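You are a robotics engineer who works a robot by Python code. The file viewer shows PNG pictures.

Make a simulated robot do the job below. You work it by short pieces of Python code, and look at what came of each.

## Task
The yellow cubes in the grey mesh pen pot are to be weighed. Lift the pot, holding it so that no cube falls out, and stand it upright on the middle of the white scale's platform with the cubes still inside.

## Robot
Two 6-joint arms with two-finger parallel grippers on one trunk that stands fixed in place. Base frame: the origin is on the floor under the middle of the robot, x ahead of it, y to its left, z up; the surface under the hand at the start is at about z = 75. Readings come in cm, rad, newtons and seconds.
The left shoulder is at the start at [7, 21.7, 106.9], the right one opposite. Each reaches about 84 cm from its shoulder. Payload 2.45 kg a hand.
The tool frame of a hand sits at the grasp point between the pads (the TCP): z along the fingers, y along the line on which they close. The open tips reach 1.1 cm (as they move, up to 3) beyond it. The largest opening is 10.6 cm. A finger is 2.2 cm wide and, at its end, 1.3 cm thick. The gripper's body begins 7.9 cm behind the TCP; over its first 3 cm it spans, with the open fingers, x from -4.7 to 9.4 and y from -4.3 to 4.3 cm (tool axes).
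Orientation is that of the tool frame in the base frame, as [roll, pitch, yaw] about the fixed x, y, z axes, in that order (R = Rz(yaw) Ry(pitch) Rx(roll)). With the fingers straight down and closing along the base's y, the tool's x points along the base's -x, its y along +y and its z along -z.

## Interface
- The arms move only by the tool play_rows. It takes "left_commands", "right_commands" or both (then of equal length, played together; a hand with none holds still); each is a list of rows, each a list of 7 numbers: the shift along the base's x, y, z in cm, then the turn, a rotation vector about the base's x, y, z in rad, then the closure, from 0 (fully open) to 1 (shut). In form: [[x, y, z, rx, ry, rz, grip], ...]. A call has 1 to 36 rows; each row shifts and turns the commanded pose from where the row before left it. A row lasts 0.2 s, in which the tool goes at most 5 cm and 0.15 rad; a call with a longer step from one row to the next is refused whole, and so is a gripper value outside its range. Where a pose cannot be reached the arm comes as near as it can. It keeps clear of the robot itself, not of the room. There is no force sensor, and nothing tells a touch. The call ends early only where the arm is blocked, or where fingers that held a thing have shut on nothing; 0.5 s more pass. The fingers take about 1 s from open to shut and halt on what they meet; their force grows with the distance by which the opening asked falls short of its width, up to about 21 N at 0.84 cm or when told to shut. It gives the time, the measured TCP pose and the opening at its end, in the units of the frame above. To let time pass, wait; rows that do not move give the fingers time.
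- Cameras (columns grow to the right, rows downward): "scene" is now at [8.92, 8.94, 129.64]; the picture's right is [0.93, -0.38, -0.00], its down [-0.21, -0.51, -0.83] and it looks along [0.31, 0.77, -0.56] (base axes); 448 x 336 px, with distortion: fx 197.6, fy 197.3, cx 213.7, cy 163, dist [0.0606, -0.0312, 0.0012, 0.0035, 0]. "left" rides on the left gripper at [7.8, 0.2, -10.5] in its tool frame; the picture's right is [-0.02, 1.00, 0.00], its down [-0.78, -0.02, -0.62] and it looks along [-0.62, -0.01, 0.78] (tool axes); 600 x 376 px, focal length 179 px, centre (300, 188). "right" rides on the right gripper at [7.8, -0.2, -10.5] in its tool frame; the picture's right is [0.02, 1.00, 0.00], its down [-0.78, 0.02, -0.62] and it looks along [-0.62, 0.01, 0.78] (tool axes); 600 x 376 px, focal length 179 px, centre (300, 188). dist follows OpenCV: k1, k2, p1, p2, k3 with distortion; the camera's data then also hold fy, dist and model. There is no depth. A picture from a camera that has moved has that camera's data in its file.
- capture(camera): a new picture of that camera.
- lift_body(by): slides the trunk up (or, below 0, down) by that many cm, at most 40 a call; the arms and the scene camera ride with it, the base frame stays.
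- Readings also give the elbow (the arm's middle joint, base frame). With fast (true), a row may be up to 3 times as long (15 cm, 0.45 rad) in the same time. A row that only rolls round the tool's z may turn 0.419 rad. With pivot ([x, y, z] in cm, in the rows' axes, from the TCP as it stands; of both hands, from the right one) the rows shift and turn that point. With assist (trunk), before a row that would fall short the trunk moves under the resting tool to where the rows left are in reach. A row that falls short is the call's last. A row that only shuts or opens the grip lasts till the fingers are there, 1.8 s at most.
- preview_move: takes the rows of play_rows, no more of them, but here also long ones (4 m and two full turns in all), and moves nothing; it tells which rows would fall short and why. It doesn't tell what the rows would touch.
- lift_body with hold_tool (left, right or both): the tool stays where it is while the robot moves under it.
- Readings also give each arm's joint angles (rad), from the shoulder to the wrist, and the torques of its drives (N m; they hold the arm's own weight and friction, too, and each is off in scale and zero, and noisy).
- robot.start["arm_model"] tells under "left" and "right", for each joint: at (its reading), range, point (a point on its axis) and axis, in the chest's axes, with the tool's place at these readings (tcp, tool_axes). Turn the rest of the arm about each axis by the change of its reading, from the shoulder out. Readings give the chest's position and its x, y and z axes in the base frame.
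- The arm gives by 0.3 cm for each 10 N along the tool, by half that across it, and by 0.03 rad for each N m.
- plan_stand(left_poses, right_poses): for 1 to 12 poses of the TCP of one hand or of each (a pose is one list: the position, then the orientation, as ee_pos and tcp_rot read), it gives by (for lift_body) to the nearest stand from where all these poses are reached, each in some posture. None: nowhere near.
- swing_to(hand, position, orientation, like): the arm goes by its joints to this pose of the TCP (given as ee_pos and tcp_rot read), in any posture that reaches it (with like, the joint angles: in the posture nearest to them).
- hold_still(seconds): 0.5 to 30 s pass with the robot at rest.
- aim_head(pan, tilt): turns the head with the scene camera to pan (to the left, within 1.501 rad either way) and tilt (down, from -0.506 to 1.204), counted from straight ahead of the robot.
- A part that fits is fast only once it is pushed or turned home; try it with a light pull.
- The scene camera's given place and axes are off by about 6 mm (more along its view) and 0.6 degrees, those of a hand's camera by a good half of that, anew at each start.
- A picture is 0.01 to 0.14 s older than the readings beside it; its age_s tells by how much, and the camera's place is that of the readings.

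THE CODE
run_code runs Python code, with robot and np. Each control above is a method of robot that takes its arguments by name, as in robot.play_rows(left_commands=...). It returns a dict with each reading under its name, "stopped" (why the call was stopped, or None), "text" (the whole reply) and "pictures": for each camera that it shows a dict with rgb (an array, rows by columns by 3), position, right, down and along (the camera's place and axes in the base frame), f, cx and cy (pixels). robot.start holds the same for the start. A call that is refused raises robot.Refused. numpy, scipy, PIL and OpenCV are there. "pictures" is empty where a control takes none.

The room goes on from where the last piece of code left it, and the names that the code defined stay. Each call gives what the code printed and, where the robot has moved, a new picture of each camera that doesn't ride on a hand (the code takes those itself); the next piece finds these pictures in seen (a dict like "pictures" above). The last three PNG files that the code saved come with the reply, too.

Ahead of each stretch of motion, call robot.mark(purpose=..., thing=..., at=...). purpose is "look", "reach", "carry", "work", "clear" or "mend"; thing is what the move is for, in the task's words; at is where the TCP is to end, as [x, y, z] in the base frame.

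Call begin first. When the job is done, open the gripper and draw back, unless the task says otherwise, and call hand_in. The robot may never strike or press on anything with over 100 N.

Request:
begin()

```text
The code runs in /workdir/runs/start0.
time_s: 0.0
left_ee_pos: [41.09, 47.29, 97.18]
left_tcp_rot: [3.141, -0.002, -3.141]
left_width: 10.59
left_joint angles: [0.15, 1.843, 0.0, 1.765, 1.864, -1.665, 0.187]
left_joint torques: [9.91, 12.78, -0.22, -0.92, -0.14, -0.28, -0.2]
left_elbow: [8.64, 50.41, 115.22]
right_ee_pos: [60.61, 0.89, 108.14]
right_tcp_rot: [-3.14, -0.001, -3.14]
right_width: 10.62
right_joint angles: [1.937, -0.367, 0.0, 0.079, 0.141, -1.988, 0.401]
right_joint torques: [18.82, 4.22, -0.86, 5.05, -0.23, 0.11, 0.07]
right_elbow: [32.14, -11.12, 119.74]
trunk travel left (down, up): [-54.1, 39.9]
chest position: [0.39, 0.17, 106.86]
chest axes: [[1.0, 0.0, -0.003], [0.0, 1.0, -0.002], [0.003, 0.002, 1.0]]
head pan, tilt: [1.185, 0.585]
at 0 s; pictures: scene
```

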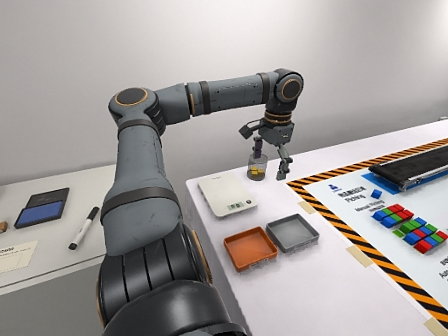

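```python
from PIL import Image
import cv2
print(robot.start.keys())
print(robot.start['arm_model'])
P={}
for c in ['scene','left','right']:
    r=robot.capture(camera=c)
    p=r['pictures'][c]; P[c]=p
    print(c,{k:v for k,v in p.items() if k!='rgb'})
    im=Image.fromarray(p['rgb']); s=3 if c=='scene' else 2
    im.resize((im.width*s,im.height*s),Image.LANCZOS).save(c+'.png')
```

```text
dict_keys(['stopped', 'text', 'time_s', 'left_ee_pos', 'left_tcp_rot', 'left_width', 'left_joint angles', 'left_joint torques', 'left_elbow', 'right_ee_pos', 'right_tcp_rot', 'right_width', 'right_joint angles', 'right_joint torques', 'right_elbow', 'trunk travel left (down, up)', 'chest position', 'chest axes', 'head pan, tilt', 'pictures', 'arm_model'])
{'left': {'at': [0.14957, 1.8422, 0.0, 1.76435, 1.86366, -1.66452, 0.1871], 'range': [[-1.15192, 2.96706], [-0.40143, 2.56563], [0.0, 0.0], [0.03491, 2.51327], [-2.86234, 2.86234], [-2.00713, 0.95993], [-3.00197, 3.00197]], 'point': [[6.68, 14.55, 0.09], [6.68, 21.45, 0.11], [6.31, 30.05, 2.49], [8.39, 50.11, 8.5], [18.92, 50.99, 10.37], [40.36, 46.92, 12.52], [40.38, 46.94, 7.02]], 'axis': [[0.0, -1.0, -0.002], [0.9884, -0.0003, 0.152], [0.0, 0.0, 0.0], [0.1464, 0.27, -0.9517], [-0.9778, 0.1855, -0.0978], [-0.186, -0.9825, -0.0041], [-0.005, -0.0032, 1.0]], 'slides': [False, False, False, False, False, False, False], 'tcp': [40.46, 46.99, -9.18], 'tool_axes': [[-1.0, 0.0001, -0.005], [0.0, 1.0, 0.0032], [0.005, 0.0032, -1.0]]}, 'right': {'at': [1.93679, -0.36652, 0.0, 0.07854, 0.14102, -1.98758, 0.40195], 'range': [[-1.15192, 2.96706], [-0.40143, 2.56563], [0.0, 0.0], [0.03491, 2.51327], [-2.86234, 2.86234], [-2.00713, 0.95993], [-3.00197, 3.00197]], 'point': [[6.68, -14.98, 0.03], [6.68, -21.88, 0.02], [14.45, -18.69, 3.03], [31.52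, -11.24, 12.82], [41.45, -7.47, 14.38], [59.86, 0.34, 23.36], [59.89, 0.36, 17.86]], 'axis': [[0.0, -1.0, -0.002], [0.3607, 0.0019, -0.9327], [0.0, 0.0, 0.0], [0.3343, -0.9338, 0.1274], [0.8397, 0.3565, 0.4096], [0.3911, -0.9203, -0.0009], [0.0046, 0.0029, -1.0]], 'slides': [False, False, False, False, False, False, False], 'tcp': [59.96, 0.4, 1.66], 'tool_axes': [[-1.0, 0.0, -0.0046], [0.0, 1.0, 0.0029], [0.0046, 0.0029, -1.0]]}}
scene {'position': array([  8.92,   8.94, 129.64]), 'right': array([ 0.9264, -0.3767, -0.002 ]), 'down': array([-0.2106, -0.5136, -0.8318]), 'along': array([ 0.3123,  0.771 , -0.5551]), 'f': 197.6, 'cx': 213.7, 'cy': 163.0, 'fy': 197.3, 'dist': array([ 0.0606, -0.0312,  0.0012,  0.0035,  0.    ]), 'model': 'radial', 'age_s': 0.038}
left {'position': array([ 33.16,  47.54, 107.67]), 'right': array([ 2.130e-02,  9.998e-01, -2.000e-04]), 'down': array([ 0.7835, -0.0165,  0.6212]), 'along': array([ 0.6212, -0.0134, -0.7836]), 'f': 179.4, 'cx': 300.0, 'cy': 188.0, 'age_s': 0.05}
right {'position': array([ 52.83,   0.58, 118.42]), 'right': array([-0.0226,  0.9998, -0.    ]), 'down': array([0.784 , 0.0177, 0.6205]), 'along': array([ 0.6204,  0.0141, -0.7842]), 'f': 179.4, 'cx': 300.0, 'cy': 188.0, 'age_s': 0.031}
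at 0 s; pictures: scene.png, left.png, right.png
```

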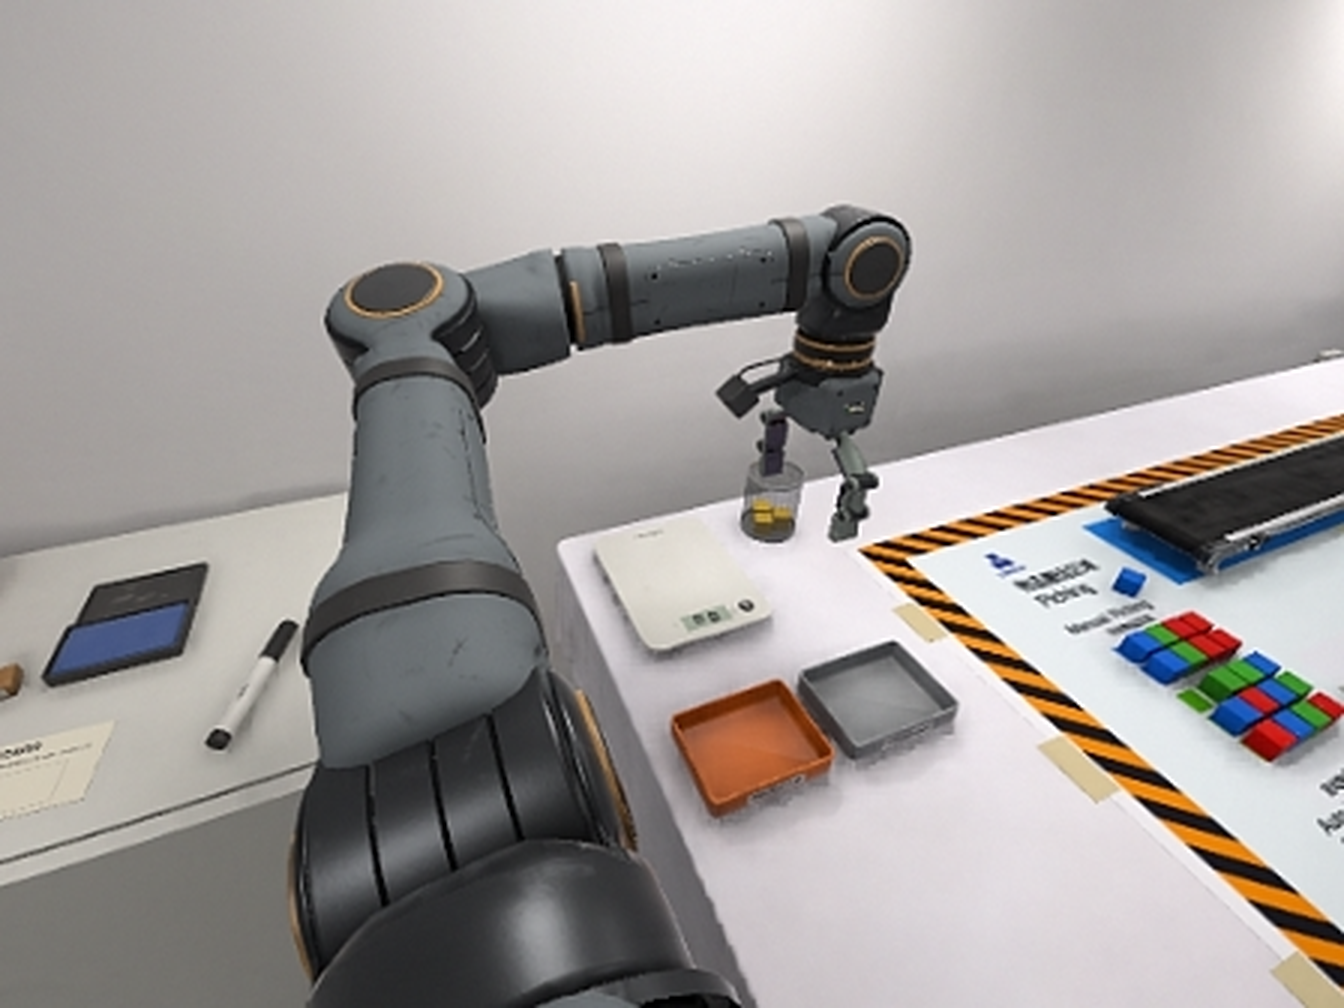

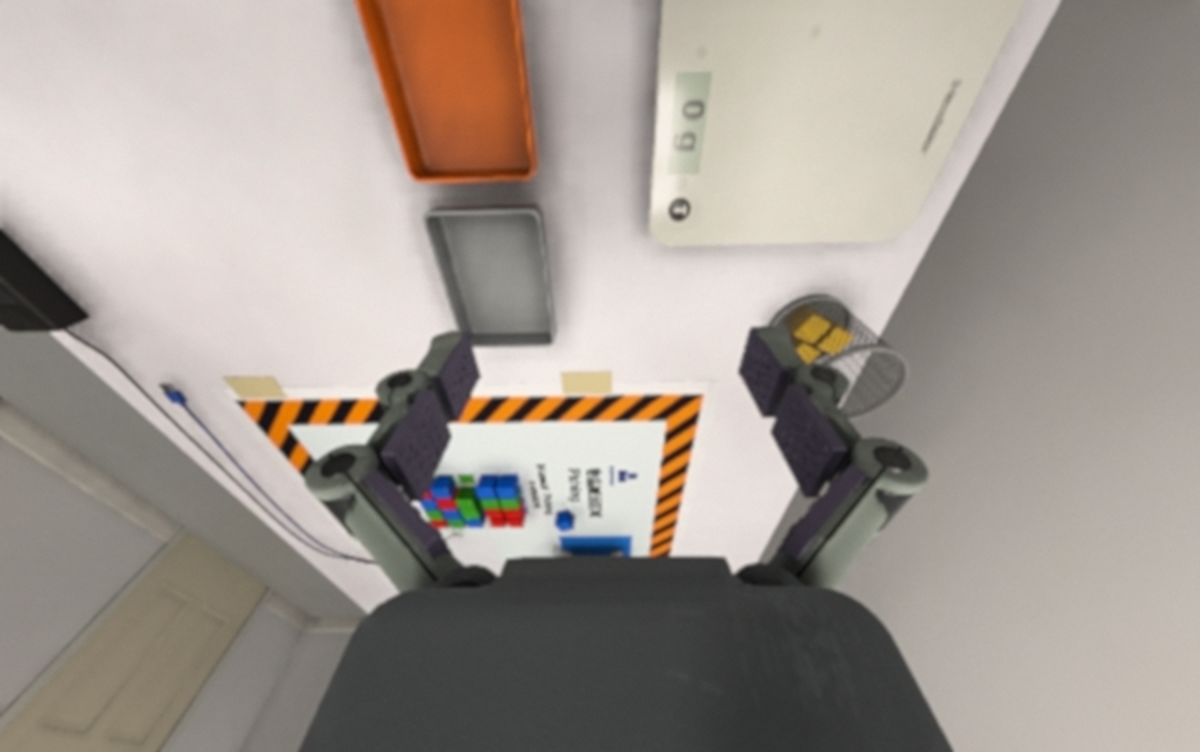

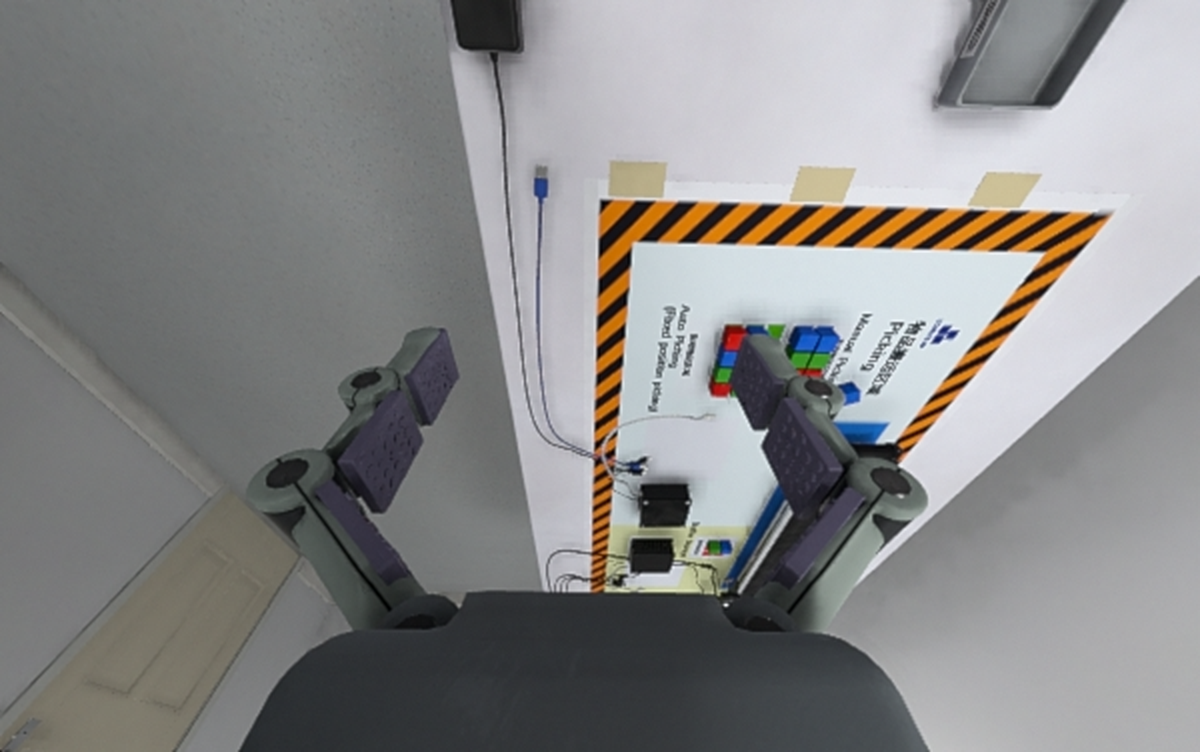

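```python
def crop(p,x0,y0,x1,y1,s,name,grid=10):
    im=Image.fromarray(p['rgb']).crop((x0,y0,x1,y1)).resize(((x1-x0)*s,(y1-y0)*s),Image.BICUBIC)
    a=np.array(im).copy()
    for x in range((x0+grid-1)//grid*grid,x1,grid):
        X=int((x-x0+0.5)*s); cv2.line(a,(X,0),(X,8),(255,0,0),1); cv2.putText(a,str(x),(X-12,20),0,0.4,(255,0,0),1)
        for y in range((y0+grid-1)//grid*grid,y1,grid):
            Y=int((y-y0+0.5)*s); cv2.circle(a,(X,Y),1,(255,0,0),-1)
    for y in range((y0+grid-1)//grid*grid,y1,grid):
        Y=int((y-y0+0.5)*s); cv2.line(a,(0,Y),(8,Y),(255,0,0),1); cv2.putText(a,str(y),(10,Y+4),0,0.4,(255,0,0),1)
    Image.fromarray(a).save(name)
def ray(p,u,v):
    if 'dist' in p:
        K=np.array([[p['f'],0,p['cx']],[0,p['fy'],p['cy']],[0,0,1]])
        x,y=cv2.undistortPoints(np.array([[[u,v]]],float),K,np.array(p['dist']))[0,0]
    else: x,y=(u-p['cx'])/p['f'],(v-p['cy'])/p['f']
    d=x*p['right']+y*p['down']+p['along']; return d/np.linalg.norm(d)
def hit(p,u,v,z):
    d=ray(p,u,v); return p['position']+d*(z-p['position'][2])/d[2]
def proj(p,X):
    X=np.atleast_2d(X)-p['position']
    c=np.stack([X@p['right'],X@p['down'],X@p['along']],1)
    if 'dist' in p:
        K=np.array([[p['f'],0,p['cx']],[0,p['fy'],p['cy']],[0,0,1]])
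        return cv2.projectPoints(c,np.zeros(3),np.zeros(3),K,np.array(p['dist']))[0][:,0]
    return c[:,:2]/c[:,2:]*p['f']+[p['cx'],p['cy']]
def tri(obs):
    A=np.zeros((3,3));b=np.zeros(3)
    for p,u,v in obs:
        d=ray(p,u,v);M=np.eye(3)-np.outer(d,d);A+=M;b+=M@p['position']
    X=np.linalg.solve(A,b)
    return X,[np.round(proj(p,X)[0]-[u,v],1) for p,u,v in obs]
crop(P['scene'],185,135,295,230,10,'a.png')
crop(P['left'],370,130,470,220,10,'b.png')
crop(P['left'],310,0,530,140,5,'c.png')
```

```text
at 0 s; pictures: a.png, b.png, c.png
```

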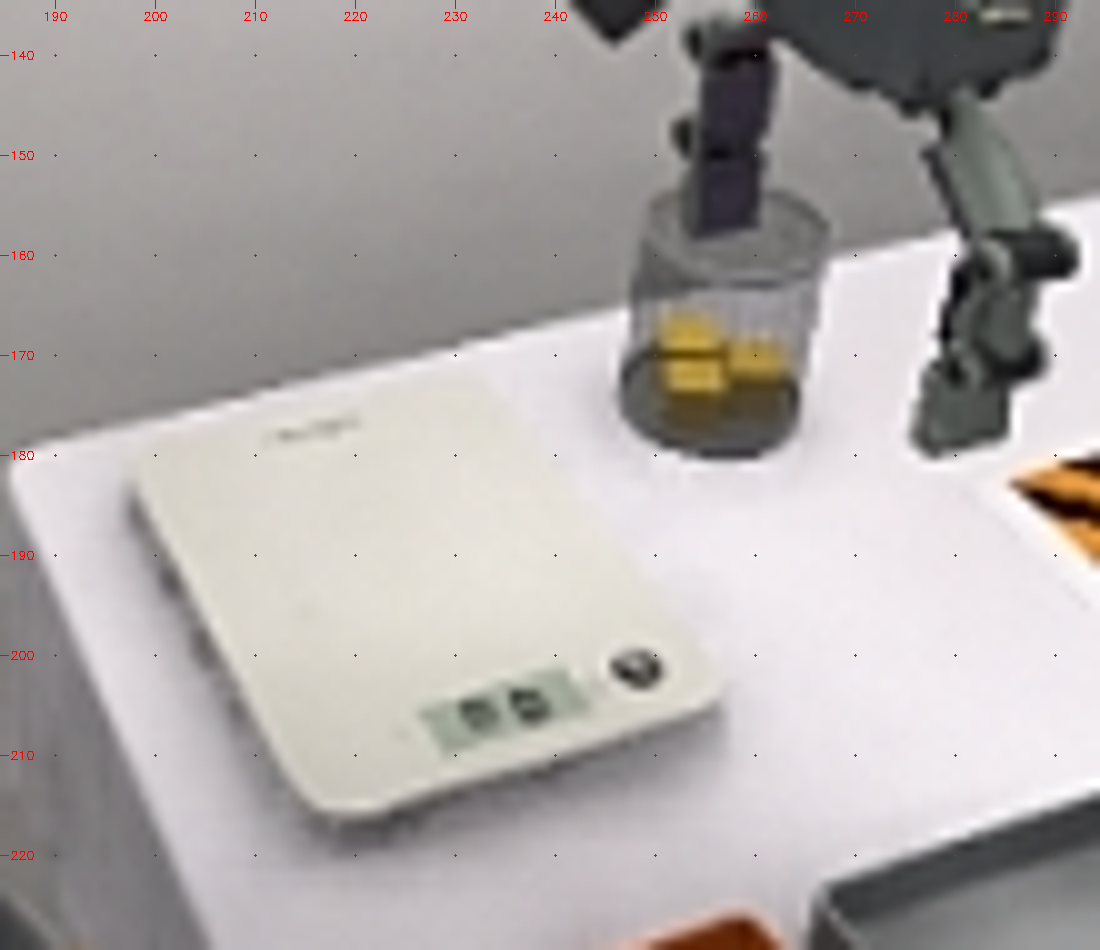

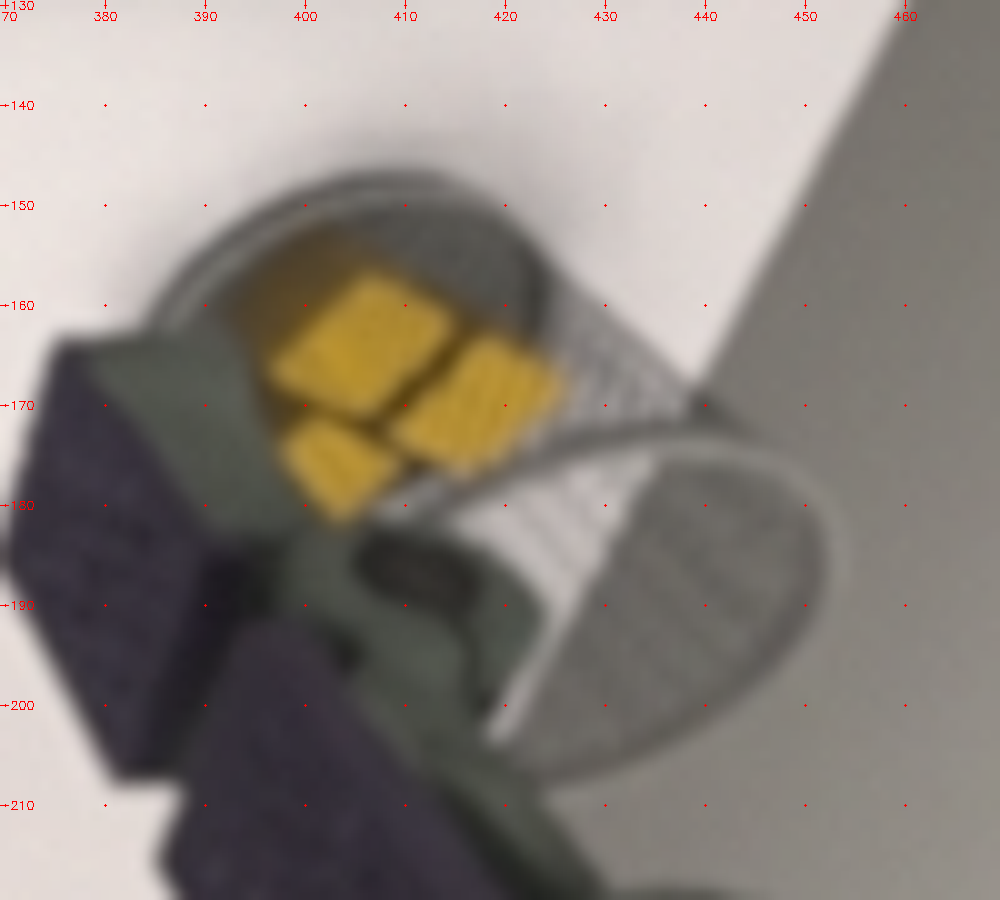

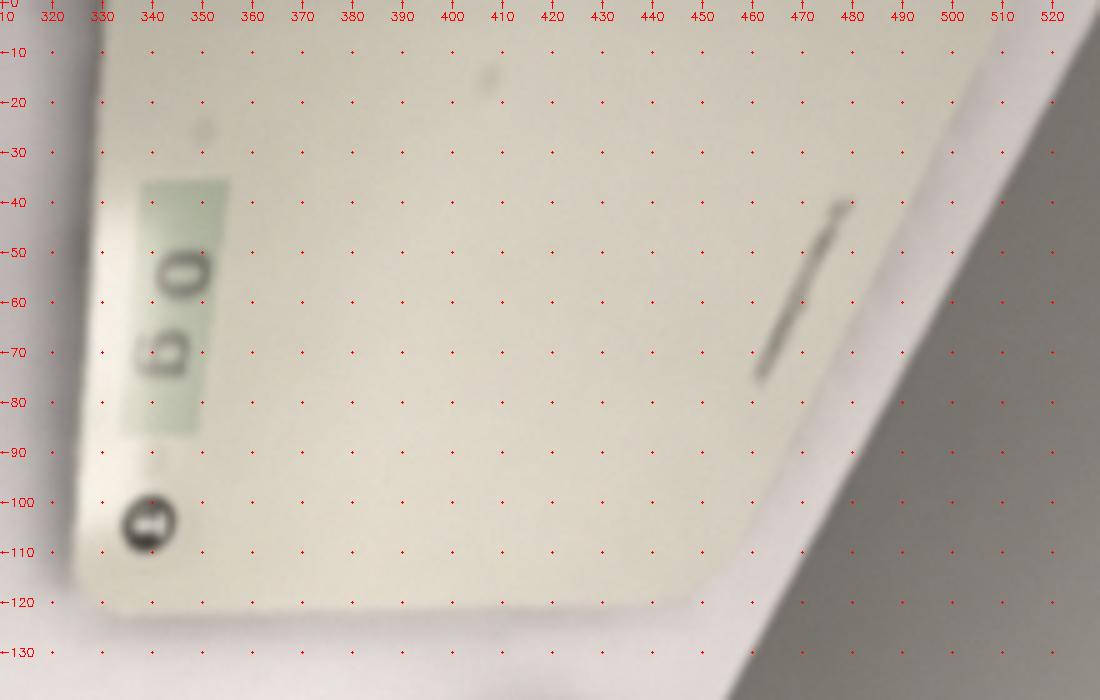

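```python
S,L,Rr=P['scene'],P['left'],P['right']
for n,o in dict(button=[(S,248.2,201.3),(L,339.3,104.2)],d1=[(S,226.3,205.3),(L,355.8,35.5)],d2=[(S,241.3,201.3),(L,349.3,86.5)],d3=[(S,243.6,205.8),(L,333.5,86.7)],d4=[(S,229,210.2),(L,337.3,35.8)],logo=[(S,216,177.4),(L,469.5,58)],mat=[(S,285.3,183),(L,351.3,197.3)],mat3=[(S,285.3,183),(L,351.3,197.3),(Rr,557.3,105.3)]).items():
    print(n,tri(o))
for z in [76.5,77.5]:
  print(z)
  for u,v in [(196.5,181),(232,170.3),(258,204),(217,217)]: print(' S',hit(S,u,v,z).round(1))
  for u,v in [(324,123),(451,120.5),(510,0),(331,0)]: print(' L',hit(L,u,v,z).round(1))
from scipy.optimize import least_squares
rimL=[(412,180),(420,176),(430,173.4),(440,173.5),(448,176.5),(452.5,183),(451.5,191),(446,198),(438,204),(430,207),(424,208.3)]
rimS=[(248.3,158.5),(251,154.8),(262,153.7),(266,155.3),(267.3,158),(264.5,161.3),(258,163),(251,162)]
botL=[(384.3,161),(390,154.3),(397,149.6),(404,147),(412,146.6),(419,149.5),(423,154)]
botS=[(246.5,174.5),(248.5,178),(252,180),(257,180.7),(262,179.5),(264.4,176)]
def res(q,zb=None):
    x,y,r1,r0,z1,z0=q; o=[]
    for p,pts,r,z in [(L,rimL,r1,z1),(S,rimS,r1,z1),(L,botL,r0,z0),(S,botS,r0,z0)]:
        t=np.linspace(0,2*np.pi,1500); C=proj(p,np.stack([x+r*np.cos(t),y+r*np.sin(t),z+0*t],1))
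        for u,v in pts:
            h=hit(p,u,v,z); sg=np.sign(np.hypot(h[0]-x,h[1]-y)-r)
            o.append(sg*np.linalg.norm(C-[u,v],axis=1).min())
    return o
f=least_squares(res,[52,72,4,4,85,75],diff_step=1e-3); print(f.x, np.round(f.fun,1))
```

```text
button (array([40.66140831, 53.60744605, 76.9535951 ]), [array([-0.2, -0. ]), array([-0.3,  0.5])])
d1 (array([32.31073514, 54.79690808, 76.97227167]), [array([-0.1, -0.1]), array([-0.3,  0.5])])
d2 (array([38.32980939, 54.81540913, 76.73419925]), [array([-0.5, -0.1]), array([-0.8,  1.2])])
d3 (array([38.19427561, 52.52212527, 76.6118425 ]), [array([-0.1, -0. ]), array([-0.1,  0.3])])
d4 (array([32.26896702, 52.42564126, 76.82186697]), [array([-0.1, -0. ]), array([-0.2,  0.3])])
logo (array([34.94189774, 70.56136258, 77.57898605]), [array([0., 0.]), array([ 0.2, -0.1])])
mat (array([62.91919492, 59.63573407, 74.21425518]), [array([-0.,  0.]), array([-0. ,  0.1])])
mat3 (array([62.18083317, 59.18463752, 74.91640086]), [array([-0.4, -0.2]), array([-0.8, -0.2]), array([-0.2,  0.7])])
76.5
 S [26.8 72.7 76.5]
 S [44.3 74.  76.5]
 S [43.6 51.4 76.5]
 S [27.3 51.4 76.5]
 L [43.7 51.4 76.5]
 L [43.7 73.1 76.5]
 L [29.4 73.  76.5]
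 L [28.9 51.4 76.5]
77.5
 S [26.5 71.5 77.5]
 S [43.6 72.8 77.5]
 S [43.  50.6 77.5]
 S [26.9 50.6 77.5]
 L [43.3 51.3 77.5]
 L [43.4 72.3 77.5]
 L [29.5 72.2 77.5]
 L [29.  51.3 77.5]
[53.10072638 68.28092803  4.09093058  4.18080396 84.44020426 75.49565869] [ 0.8  0.5  0.1 -0.5 -0.7 -0.1  0.7  0.5  0.5 -0.3 -0.8 -0.2 -1.   0.3
  0.7  0.  -0.9 -0.2  0.7 -0.5 -0.2  0.1  0.3  0.3 -0.1  0.2 -0.7 -0.1
  0.3  0.2  0.1 -0.3]
at 0 s; pictures: none, as the robot has not moved
```

```python
from scipy.spatial.transform import Rotation as Ro
def Rof(r): return Ro.from_euler('xyz',r['left_tcp_rot'])
R0=Ro.from_matrix(np.diag([-1,1,-1.]))
def ori(yaw,tilt): return Ro.from_euler('z',yaw,degrees=True)*Ro.from_euler('y',-tilt,degrees=True)*R0
def ease(n):
    t=np.linspace(0,1,n+1); return (1-np.cos(np.pi*t))/2
def rows_to(p0,Ra,p1,Rb,n,g):
    s=np.diff(ease(n)); rv=(Rb*Ra.inv()).as_rotvec(); d=np.array(p1)-np.array(p0)
    return [[*map(float,d*k),*map(float,rv*k),g] for k in s]
st=robot.start
# finger geometry from the picture
Rs=Rof(st); p0=np.array(st['left_ee_pos'])
for u,v in [(375,163.5),(370,186),(381,207.5),(391,185),(395,191),(386,215),(404,248),(424,228)]:
    o=Rs.inv().apply(L['position']-p0); d=Rs.inv().apply(ray(L,u,v)); print((o+d*(5.3-o[1])/d[1]).round(2))
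G=np.array([53.1,68.3,81.7]); T=np.array([35.3,62.3,83.6])
for tilt in [15,20,25,30,35]:
    Rg=ori(45,tilt); zt=Rg.apply([0,0,1]); pre=G-9*zt
    rows=rows_to(p0,Rs,pre,Rg,11,0)+rows_to(pre,Rg,G,Rg,4,0)+rows_to(G,Rg,G+[0,0,6],Rg,3,0)+rows_to(G+[0,0,6],Rg,T+[0,0,4],Rg,7,0)+rows_to(T+[0,0,4],Rg,T,Rg,2,0)+rows_to(T,Rg,T-13*zt,Rg,5,0)
    print(tilt,pre.round(1),robot.preview_move(left_commands=rows)['text'])
```

```text
[1.43 5.3  0.3 ]
[-0.39  5.3   0.11]
[-0.36  5.3  -2.2 ]
[ 1.61  5.3  -2.37]
[ 1.61  5.3  -2.92]
[-0.23  5.3  -2.97]
[-0.12  5.3  -5.3 ]
[ 1.87  5.3  -5.65]
15 [51.5 66.7 90.4] left hand would fall short: row 22, 23, 24, 25, 28, 29, 30, 31, 32 (row 22: the arm can't take that pose from this posture; short by 2.9 cm and 0.0 rad; the last pose is in reach with the trunk moved by -20.0 cm; with assist the robot looks for a place from which the rows are in reach)
20 [50.9 66.1 90.2] left hand would fall short: row 21, 22, 23, 24, 25, 28, 29, 30, 31, 32 (row 21: the arm can't take that pose from this posture; short by 0.3 cm and 0.0 rad; the last pose is in reach with the trunk moved by -25.0 cm; with assist the robot looks for a place from which the rows are in reach)
25 [50.4 65.6 89.9] left hand would fall short: row 21, 22, 23, 24, 25, 28, 29, 30, 31, 32 (row 21: the arm can't take that pose from this posture; short by 1.9 cm and 0.0 rad; the last pose is in reach with the trunk moved by -25.0 cm; with assist the robot looks for a place from which the rows are in reach)
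30 [49.9 65.1 89.5] left hand would fall short: row 4, 5, 6, 7, 10, 21, 22, 23, 24, 25, 27, 28, 29, 30, 31, 32 (row 4: the arm can't take that pose from this posture; short by 1.6 cm and 0.07 rad; the last pose is in reach with the trunk moved by -30.0 cm; with assist the robot looks for a place from which the rows are in reach)
35 [49.4 64.6 89.1] left hand would fall short: row 3, 4, 5, 6, 7, 8, 9, 10, 21, 22, 23, 24, 25, 26, 27, 28, 29, 30, 31 (row 3: the arm can't take that pose from this posture; short by 1.0 cm and 0.035 rad; the last pose is in reach with the trunk moved by -30.0 cm; with assist the robot looks for a place from which the rows are in reach)
at 0 s; pictures: scene
```

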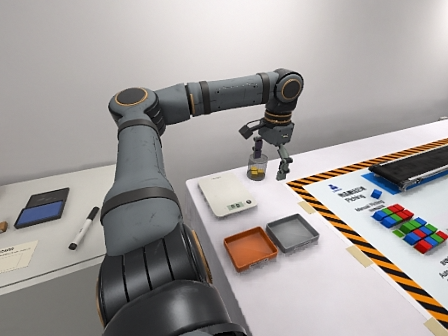

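```python
M=st['arm_model']['left']; at=np.array(M['at']); rng=np.array(M['range']); pts=np.array(M['point']); ax=np.array(M['axis'])
C0=np.array(st['chest position']); CA=np.array(st['chest axes']).T
idx=[0,1,3,4,5,6]
def rotm(a,t):
    a=a/np.linalg.norm(a); K=np.array([[0,-a[2],a[1]],[a[2],0,-a[0]],[-a[1],a[0],0]]); return np.eye(3)+np.sin(t)*K+(1-np.cos(t))*K@K
def fk(q,dz=0,full=False):
    R=np.eye(3); t=np.zeros(3); J=[]; PP=[]
    for k,i in enumerate(idx):
        PP.append(C0+[0,0,dz]+CA@(R@pts[i]+t)); J.append(CA@R@ax[i])
        Ri=rotm(ax[i],q[k]-at[i]); t=t+R@(pts[i]-Ri@pts[i]); R=R@Ri
    p=C0+[0,0,dz]+CA@(R@np.array(M['tcp'])+t); Rt=CA@R@np.array(M['tool_axes']).T
    if full: return p,Rt,np.array([[*np.cross(a,p-c),*(a*20)] for a,c in zip(J,PP)]).T,PP
    return p,Rt
def ik(p,R,q,dz=0):
    q=q.copy(); Rm=R.as_matrix()
    for it in range(40):
        pc,Rc,J,PP=fk(q,dz,True); e=np.r_[p-pc,20*Ro.from_matrix(Rm@Rc.T).as_rotvec()]
        if np.linalg.norm(e)<0.02: break
        dq=J.T@np.linalg.solve(J@J.T+0.3*np.eye(6),e); dq*=min(1,0.3/np.abs(dq).max())
        q=np.clip(q+dq,rng[idx,0],rng[idx,1])
    return q,np.linalg.norm(e),np.linalg.svd(J)[1][-1],PP
q0=at[idx]; print(fk(q0)[0])
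def test(way,n=5):
    q=q0.copy(); ms=1e9; ml=1e9; tot=0; qs=[]
    for (pa,Ra,da),(pb,Rb,db) in zip(way[:-1],way[1:]):
        rv=(Rb*Ra.inv()).as_rotvec()
        for s in np.linspace(0,1,n+1)[1:]:
            q2,e,sv,PP=ik(pa+(pb-pa)*s,Ro.from_rotvec(rv*s)*Ra,q,da+(db-da)*s)
            if e>0.1: return None
            tot+=np.abs(q2-q).sum(); q=q2; ms=min(ms,sv); ml=min(ml,(q-rng[idx,0]).min(),(rng[idx,1]-q).min())
        qs.append((q.round(2),PP[2].round(0)))
    return ms,ml,tot,qs
import time; t0=time.time(); out=[]
for yaw in [15,30,45,60,75,90]:
  for tilt in [5,10,15,20,25,30]:
    for yaw2 in [45,60,75,90,105]:
        Rg=ori(yaw,tilt); Rp=ori(yaw2,tilt); dz=0
        way=[(p0,Rs,0),(G-9*Rg.apply([0,0,1]),Rg,dz),(G,Rg,dz),(G+[0,0,6],Rg,dz),(T+[0,0,4],Rp,dz),(T,Rp,dz),(T-12*Rp.apply([0,0,1]),Rp,dz)]
        r=test(way,3)
        if r: out.append((round(r[0],2),round(r[1],2),round(r[2],2),yaw,tilt,yaw2))
for o in sorted(out,reverse=True)[:25]: print(o)
print(time.time()-t0, ik(p0,Rs,q0)[1:3])
```

```text
[40.82246 47.14164 97.46464]
3.5181753635406494 (np.float64(3.053060126850132e-05), np.float64(2.8068430241888604))
at 0 s; pictures: none, as the robot has not moved
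```

```python
t0=time.time(); out=[]
for dz in [-25,-20,-15,-10,-5,0,5,10,15,20,25]:
 o2=[]
 for yaw in [30,45,60,75]:
  for tilt in [0,10,20,30,40,50]:
    for yaw2 in [30,45,60,75,90]:
        Rg=ori(yaw,tilt); Rp=ori(yaw2,tilt)
        way=[(p0+[0,0,dz if dz>0 else 0],Rs,dz),(G-9*Rg.apply([0,0,1]),Rg,dz),(G,Rg,dz),(G+[0,0,6],Rg,dz),(T+[0,0,4],Rp,dz),(T,Rp,dz),(T+[0,0,8],Rp,dz)]
        r=test(way,2)
        if r: o2.append((round(r[0],2),round(r[1],2),round(r[2],2),dz,yaw,tilt,yaw2))
 print(dz,len(o2))
 for o in sorted(o2,reverse=True)[:6]: print('   ',[float(x) for x in o])
 out+=o2
print(time.time()-t0)
for tilt in [0,10,20,30,40]:
    e=list(ori(45,tilt).as_euler('xyz'))
    print(tilt,robot.plan_stand(left_poses=[[*map(float,p),*map(float,e)] for p in [G,G+[0,0,7],T+[0,0,8],T]])['text'])
```

```text
-25 0
-20 0
-15 0
-10 0
-5 0
0 0
5 0
10 0
15 0
20 0
25 0
20.026083946228027
0 by: None
10 by: None
20 by: None
30 by: None
40 by: None
at 0 s; pictures: scene
```

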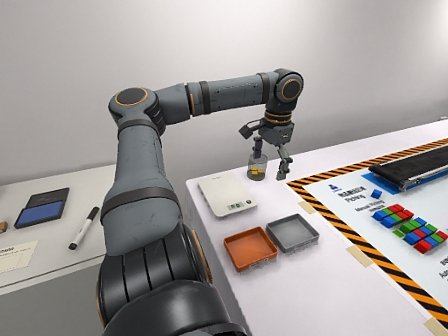

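```python
for tilt in [15,25]:
    Rg=ori(45,tilt); zt=Rg.apply([0,0,1]); pre=G-9*zt
    rows=rows_to(p0,Rs,pre,Rg,11,0)+rows_to(pre,Rg,G,Rg,4,0)+rows_to(G,Rg,G+[0,0,6],Rg,3,0)+rows_to(G+[0,0,6],Rg,T+[0,0,4],Rg,7,0)+rows_to(T+[0,0,4],Rg,T,Rg,2,0)+rows_to(T,Rg,T-13*zt,Rg,5,0)
    p=p0.copy();R=Rs;q=q0.copy()
    for i,r in enumerate(rows):
        p=p+r[:3];R=Ro.from_rotvec(r[3:6])*R
        q,e,sv,PP=ik(p,R,q); print(i+1,p.round(1),q.round(2),round(e,2),round(sv,2),PP[2].round(0),PP[4].round(0))
```

```text
1 [41.3 47.7 97. ] [ 0.11  1.87  1.74  1.88 -1.62  0.18] 0.0 2.82 [  9.  50. 116.] [ 41.  48. 119.]
2 [41.9 48.8 96.6] [ 0.08  1.88  1.71  1.87 -1.6   0.19] 0.0 2.88 [  9.  50. 116.] [ 42.  49. 118.]
3 [42.9 50.6 96. ] [ 0.04  1.89  1.65  1.87 -1.54  0.21] 0.0 3.07 [ 10.  50. 116.] [ 42.  50. 118.]
4 [44.1 52.9 95.2] [-0.04  1.92  1.58  1.88 -1.47  0.24] 0.0 3.43 [ 10.  50. 117.] [ 43.  52. 117.]
5 [45.5 55.6 94.3] [-0.14  1.97  1.49  1.93 -1.37  0.27] 0.0 3.88 [ 12.  49. 118.] [ 43.  54. 116.]
6 [47.  58.3 93.3] [-0.26  2.03  1.38  2.   -1.26  0.29] 0.0 4.24 [ 13.  48. 119.] [ 44.  56. 115.]
7 [48.4 61.  92.4] [-0.39  2.08  1.27  2.09 -1.17  0.31] 0.0 4.38 [ 15.  48. 119.] [ 45.  58. 114.]
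8 [49.7 63.3 91.6] [-0.51  2.13  1.15  2.19 -1.11  0.31] 0.0 4.32 [ 17.  47. 119.] [ 46.  60. 113.]
9 [50.6 65.1 90.9] [-0.62  2.17  1.05  2.28 -1.06  0.32] 0.0 4.16 [ 19.  46. 119.] [ 47.  62. 112.]
10 [51.2 66.3 90.5] [-0.69  2.19  0.98  2.35 -1.04  0.31] 0.0 4.0 [ 20.  46. 118.] [ 47.  62. 112.]
11 [51.5 66.7 90.4] [-0.71  2.2   0.96  2.37 -1.04  0.31] 0.01 3.94 [ 21.  46. 118.] [ 47.  63. 111.]
12 [51.7 66.9 89.1] [-0.77  2.21  0.93  2.41 -1.01  0.29] 0.0 3.86 [ 21.  46. 118.] [ 48.  63. 110.]
13 [52.3 67.5 86. ] [-0.9   2.23  0.87  2.52 -0.96  0.24] 0.01 3.65 [ 23.  45. 116.] [ 48.  64. 107.]
14 [52.9 68.1 83. ] [-1.05  2.26  0.77  2.67 -0.92  0.17] 0.01 3.36 [ 25.  45. 114.] [ 49.  64. 104.]
15 [53.1 68.3 81.7] [-1.12  2.27  0.72  2.74 -0.91  0.13] 0.0 3.19 [ 26.  44. 113.] [ 49.  64. 103.]
16 [53.1 68.3 83.2] [-1.08  2.27  0.73  2.7  -0.94  0.15] 0.0 3.23 [ 25.  44. 113.] [ 49.  64. 104.]
17 [53.1 68.3 86.2] [-1.    2.26  0.74  2.64 -0.99  0.17] 0.0 3.26 [ 25.  45. 115.] [ 49.  64. 107.]
18 [53.1 68.3 87.7] [-0.97  2.27  0.74  2.62 -1.02  0.17] 0.0 3.26 [ 24.  44. 115.] [ 49.  64. 109.]
19 [52.2 68.  87.7] [-0.88  2.23  0.83  2.53 -1.    0.22] 0.0 3.54 [ 23.  45. 116.] [ 48.  64. 109.]
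20 [49.7 67.2 87.7] [-0.67  2.12  1.03  2.27 -0.99  0.35] 0.0 3.82 [ 19.  47. 117.] [ 46.  63. 109.]
21 [46.2 66.  87.7] [-0.32  1.88  1.26  1.82 -1.12  0.53] 0.01 2.93 [ 13.  50. 114.] [ 42.  62. 109.]
22 [42.2 64.6 87.6] [ 0.24  1.4   1.46  1.22 -1.6   0.65] 4.95 1.04 [ 10.  51. 110.] [ 42.  57. 109.]
23 [38.7 63.4 87.6] [ 0.25  1.38  1.65  1.24 -1.7   0.84] 11.4 0.99 [ 10.  51. 110.] [ 42.  51. 110.]
24 [36.2 62.6 87.6] [ 0.24  1.38  1.78  1.28 -1.76  0.98] 15.21 0.9 [ 10.  51. 110.] [ 42.  47. 110.]
25 [35.3 62.3 87.6] [ 0.23  1.38  1.83  1.29 -1.79  1.04] 16.47 0.87 [ 10.  51. 110.] [ 42.  46. 111.]
26 [35.3 62.3 85.6] [ 0.16  1.38  1.84  1.28 -1.72  1.05] 16.72 0.87 [ 10.  51. 110.] [ 42.  45. 108.]
27 [35.3 62.3 83.6] [ 0.08  1.38  1.84  1.26 -1.65  1.05] 16.73 0.87 [ 10.  51. 110.] [ 42.  45. 105.]
28 [35.1 62.1 84.8] [ 0.12  1.38  1.85  1.27 -1.69  1.07] 17.01 0.86 [ 10.  51. 110.] [ 42.  45. 107.]
29 [34.5 61.5 87.9] [ 0.23  1.38  1.89  1.31 -1.82  1.11] 17.4 0.82 [ 10.  51. 110.] [ 41.  44. 111.]
30 [33.7 60.7 91.8] [ 0.38  1.38  1.92  1.35 -1.97  1.14] 17.19 0.81 [  9.  51. 111.] [ 40.  43. 116.]
31 [33.1 60.1 95. ] [ 0.5   1.38  1.92  1.38 -2.01  1.13] 17.47 0.81 [  9.  51. 111.] [ 39.  43. 120.]
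32 [32.9 59.9 96.2] [ 0.56  1.38  1.92  1.39 -2.01  1.12] 17.8 0.81 [  9.  51. 111.] [ 38.  43. 122.]
1 [41.3 47.7 97. ] [ 0.12  1.86  1.75  1.87 -1.63  0.18] 0.02 2.68 [  9.  50. 116.] [ 41.  48. 119.]
2 [41.8 48.7 96.6] [ 0.13  1.83  1.73  1.82 -1.63  0.21] 0.0 2.37 [  9.  50. 115.] [ 41.  48. 118.]
3 [42.7 50.5 95.9] [ 0.14  1.77  1.7   1.75 -1.62  0.25] 0.0 1.91 [  9.  51. 113.] [ 41.  50. 118.]
4 [43.8 52.6 95. ] [ 0.14  1.73  1.65  1.67 -1.59  0.3 ] 0.0 1.48 [  9.  51. 112.] [ 41.  51. 117.]
5 [45.1 55.1 94. ] [ 0.11  1.71  1.6   1.61 -1.52  0.36] 0.01 1.37 [ 10.  51. 111.] [ 42.  53. 115.]
6 [46.4 57.8 93. ] [ 0.03  1.75  1.55  1.61 -1.4   0.43] 0.02 1.79 [ 10.  51. 112.] [ 42.  55. 114.]
7 [47.7 60.3 92. ] [-0.08  1.81  1.48  1.64 -1.25  0.5 ] 0.01 2.44 [ 11.  51. 114.] [ 42.  56. 113.]
8 [48.8 62.4 91.1] [-0.19  1.88  1.42  1.68 -1.13  0.57] 0.0 3.04 [ 12.  50. 115.] [ 43.  57. 111.]
9 [49.7 64.2 90.4] [-0.28  1.92  1.37  1.73 -1.03  0.62] 0.0 3.44 [ 13.  50. 116.] [ 43.  58. 110.]
10 [50.2 65.2 90. ] [-0.35  1.96  1.33  1.76 -0.97  0.65] 0.0 3.63 [ 14.  49. 116.] [ 44.  59. 110.]
11 [50.4 65.6 89.9] [-0.37  1.97  1.32  1.77 -0.95  0.66] 0.01 3.68 [ 14.  49. 117.] [ 44.  59. 110.]
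12 [50.8 66.  88.7] [-0.44  2.    1.29  1.83 -0.89  0.65] 0.0 3.76 [ 15.  49. 117.] [ 44.  60. 108.]
13 [51.8 67.  85.8] [-0.62  2.07  1.2   1.99 -0.77  0.58] 0.01 3.74 [ 18.  48. 117.] [ 45.  60. 105.]
14 [52.7 67.9 82.9] [-0.8   2.13  1.1   2.19 -0.68  0.48] 0.01 3.54 [ 21.  47. 116.] [ 46.  61. 103.]
15 [53.1 68.3 81.7] [-0.88  2.16  1.05  2.29 -0.65  0.43] 0.0 3.45 [ 22.  46. 115.] [ 47.  62. 101.]
16 [53.1 68.3 83.2] [-0.83  2.15  1.06  2.25 -0.68  0.44] 0.0 3.53 [ 21.  46. 116.] [ 47.  62. 103.]
17 [53.1 68.3 86.2] [-0.74  2.15  1.07  2.2  -0.75  0.45] 0.0 3.68 [ 20.  47. 117.] [ 47.  62. 106.]
18 [53.1 68.3 87.7] [-0.71  2.14  1.07  2.19 -0.79  0.45] 0.0 3.75 [ 20.  47. 117.] [ 47.  62. 107.]
19 [52.2 68.  87.7] [-0.64  2.1   1.13  2.08 -0.8   0.5 ] 0.0 3.76 [ 18.  47. 117.] [ 46.  62. 107.]
20 [49.7 67.2 87.7] [-0.41  1.93  1.28  1.77 -0.91  0.63] 0.0 3.39 [ 14.  49. 115.] [ 43.  61. 107.]
21 [46.2 66.  87.7] [ 0.13  1.45  1.47  1.18 -1.35  0.69] 3.72 1.88 [ 11.  51. 112.] [ 42.  57. 107.]
22 [42.2 64.6 87.6] [ 0.1   1.46  1.67  1.18 -1.42  0.88] 10.98 1.81 [ 11.  51. 112.] [ 43.  51. 107.]
23 [38.7 63.4 87.6] [ 0.08  1.46  1.85  1.2  -1.51  1.06] 16.38 1.57 [ 11.  51. 112.] [ 42.  45. 107.]
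24 [36.2 62.6 87.6] [ 0.07  1.46  1.97  1.22 -1.59  1.2 ] 19.26 1.38 [ 11.  51. 112.] [ 41.  41. 107.]
25 [35.3 62.3 87.6] [ 0.07  1.46  2.02  1.23 -1.64  1.27] 20.17 1.29 [ 11.  51. 112.] [ 41.  40. 107.]
26 [35.3 62.3 85.6] [ 0.01  1.46  2.03  1.21 -1.59  1.29] 20.34 1.28 [ 11.  51. 112.] [ 40.  40. 105.]
27 [35.3 62.3 83.6] [-0.07  1.46  2.03  1.19 -1.52  1.29] 20.48 1.3 [ 11.  51. 112.] [ 40.  40. 102.]
28 [34.9 61.9 84.7] [-0.05  1.46  2.05  1.2  -1.56  1.31] 20.82 1.25 [ 11.  51. 112.] [ 40.  39. 103.]
29 [34.  61.  87.7] [ 0.04  1.46  2.11  1.25 -1.69  1.38] 21.0 1.14 [ 11.  51. 112.] [ 39.  37. 106.]
30 [32.8 59.8 91.3] [ 0.18  1.46  2.16  1.31 -1.85  1.45] 20.65 1.05 [ 10.  51. 113.] [ 38.  36. 111.]
31 [31.8 58.8 94.3] [ 0.31  1.46  2.19  1.37 -1.97  1.49] 19.94 1.01 [  9.  51. 113.] [ 37.  35. 115.]
32 [31.4 58.4 95.4] [ 0.38  1.46  2.2   1.39 -2.01  1.5 ] 19.81 1.0 [  9.  51. 113.] [ 36.  35. 117.]
at 0 s; pictures: none, as the robot has not moved
```

```python
t0=time.time(); out=[]
for dz in [-10,-5,0,5,10,15]:
 o2=[]
 for yaw in [45,60,75,90,105]:
  for tilt in [15,20,25,30,35,40,45,50]:
    for yaw2 in [90,105,120,135,150,165]:
        Rg=ori(yaw,tilt); Rp=ori(yaw2,tilt)
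        way=[(p0+[0,0,dz if dz>0 else 0],Rs,dz),(G-9*Rg.apply([0,0,1]),Rg,dz),(G,Rg,dz),(G+[0,0,6],Rg,dz),(T+[0,0,4],Rp,dz),(T,Rp,dz),(T-11*Rp.apply([0,0,1]),Rp,dz)]
        r=test(way,3)
        if r: o2.append((round(r[0],2),round(r[1],2),round(r[2],2),dz,yaw,tilt,yaw2))
 print(dz,len(o2))
 for o in sorted(o2,reverse=True)[:(40 if dz==0 else 10)]: print('   ',[float(x) for x in o])
 out+=o2
print(time.time()-t0)
```

```text
-10 74
    [5.41, 0.05, 8.98, -10.0, 90.0, 50.0, 135.0]
    [5.41, 0.01, 8.93, -10.0, 90.0, 50.0, 150.0]
    [5.26, 0.08, 9.31, -10.0, 90.0, 45.0, 135.0]
    [5.26, 0.05, 8.98, -10.0, 90.0, 45.0, 150.0]
    [5.02, 0.1, 8.71, -10.0, 75.0, 40.0, 150.0]
    [4.97, 0.1, 9.21, -10.0, 90.0, 40.0, 150.0]
    [4.8, 0.15, 8.92, -10.0, 75.0, 40.0, 135.0]
    [4.8, 0.1, 9.73, -10.0, 90.0, 40.0, 135.0]
    [4.76, 0.15, 9.0, -10.0, 75.0, 35.0, 150.0]
    [4.62, 0.11, 9.67, -10.0, 90.0, 35.0, 150.0]
-5 55
    [4.51, 0.14, 9.57, -5.0, 90.0, 35.0, 150.0]
    [4.51, 0.14, 9.46, -5.0, 90.0, 35.0, 165.0]
    [4.42, 0.12, 9.75, -5.0, 90.0, 40.0, 135.0]
    [4.42, 0.12, 9.23, -5.0, 90.0, 40.0, 150.0]
    [4.29, 0.26, 9.44, -5.0, 75.0, 30.0, 150.0]
    [4.29, 0.21, 9.29, -5.0, 75.0, 30.0, 165.0]
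    [4.2, 0.15, 10.16, -5.0, 90.0, 30.0, 150.0]
    [4.2, 0.15, 9.9, -5.0, 90.0, 30.0, 165.0]
    [4.11, 0.09, 9.46, -5.0, 90.0, 45.0, 135.0]
    [4.11, 0.07, 9.18, -5.0, 90.0, 45.0, 150.0]
0 37
    [3.65, 0.03, 10.58, 0.0, 90.0, 30.0, 150.0]
    [3.65, 0.03, 10.22, 0.0, 90.0, 30.0, 165.0]
    [3.29, 0.05, 10.7, 0.0, 90.0, 35.0, 135.0]
    [3.29, 0.05, 10.01, 0.0, 90.0, 35.0, 150.0]
    [3.29, 0.05, 9.84, 0.0, 90.0, 35.0, 165.0]
    [3.24, 0.12, 10.38, 0.0, 75.0, 25.0, 165.0]
    [3.17, 0.12, 10.8, 0.0, 75.0, 25.0, 150.0]
    [2.9, 0.12, 11.25, 0.0, 60.0, 20.0, 165.0]
    [2.9, 0.05, 11.42, 0.0, 75.0, 20.0, 165.0]
    [2.89, 0.06, 10.26, 0.0, 90.0, 40.0, 135.0]
    [2.89, 0.06, 9.91, 0.0, 90.0, 40.0, 165.0]
    [2.89, 0.06, 9.69, 0.0, 90.0, 40.0, 150.0]
    [2.74, 0.17, 11.35, 0.0, 45.0, 20.0, 165.0]
    [2.61, 0.17, 9.97, 0.0, 75.0, 30.0, 150.0]
    [2.61, 0.17, 9.76, 0.0, 75.0, 30.0, 165.0]
    [2.42, 0.05, 11.39, 0.0, 90.0, 45.0, 120.0]
    [2.42, 0.05, 9.97, 0.0, 90.0, 45.0, 135.0]
    [2.42, 0.05, 9.7, 0.0, 90.0, 45.0, 150.0]
    [2.41, 0.21, 10.62, 0.0, 60.0, 25.0, 150.0]
    [2.41, 0.21, 10.22, 0.0, 60.0, 25.0, 165.0]
    [2.32, 0.17, 10.8, 0.0, 75.0, 30.0, 135.0]
    [2.32, 0.03, 11.41, 0.0, 90.0, 30.0, 135.0]
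    [1.87, 0.03, 11.17, 0.0, 90.0, 50.0, 120.0]
    [1.87, 0.03, 10.01, 0.0, 90.0, 50.0, 135.0]
    [1.87, 0.02, 10.01, 0.0, 90.0, 50.0, 150.0]
    [1.75, 0.2, 10.2, 0.0, 75.0, 35.0, 135.0]
    [1.75, 0.2, 9.68, 0.0, 75.0, 35.0, 150.0]
    [1.75, 0.17, 9.85, 0.0, 75.0, 35.0, 165.0]
    [1.4, 0.27, 11.01, 0.0, 45.0, 25.0, 150.0]
    [1.4, 0.27, 10.91, 0.0, 45.0, 25.0, 165.0]
    [1.01, 0.28, 10.95, 0.0, 60.0, 30.0, 135.0]
    [1.01, 0.28, 10.26, 0.0, 60.0, 30.0, 150.0]
    [1.01, 0.24, 10.4, 0.0, 60.0, 30.0, 165.0]
    [0.93, 0.17, 12.28, 0.0, 45.0, 20.0, 150.0]
    [0.93, 0.12, 12.18, 0.0, 60.0, 20.0, 150.0]
    [0.93, 0.05, 12.35, 0.0, 75.0, 20.0, 150.0]
    [0.36, 0.06, 12.63, 0.0, 90.0, 40.0, 120.0]
5 9
    [1.99, 0.0, 11.67, 5.0, 75.0, 30.0, 135.0]
    [1.99, 0.0, 10.79, 5.0, 75.0, 30.0, 150.0]
    [1.99, 0.0, 10.58, 5.0, 75.0, 30.0, 165.0]
    [1.69, 0.04, 11.71, 5.0, 60.0, 25.0, 150.0]
    [1.69, 0.04, 11.32, 5.0, 60.0, 25.0, 165.0]
    [0.5, 0.03, 11.27, 5.0, 75.0, 35.0, 135.0]
    [0.5, 0.03, 10.85, 5.0, 75.0, 35.0, 165.0]
    [0.5, 0.03, 10.74, 5.0, 75.0, 35.0, 150.0]
    [0.39, 0.04, 13.42, 5.0, 60.0, 25.0, 135.0]
10 0
15 3
    [1.4, 0.05, 13.58, 15.0, 90.0, 40.0, 105.0]
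    [0.53, 0.11, 11.91, 15.0, 45.0, 20.0, 135.0]
    [0.47, 0.03, 11.78, 15.0, 75.0, 30.0, 120.0]
24.6755473613739
at 0 s; pictures: none, as the robot has not moved
```

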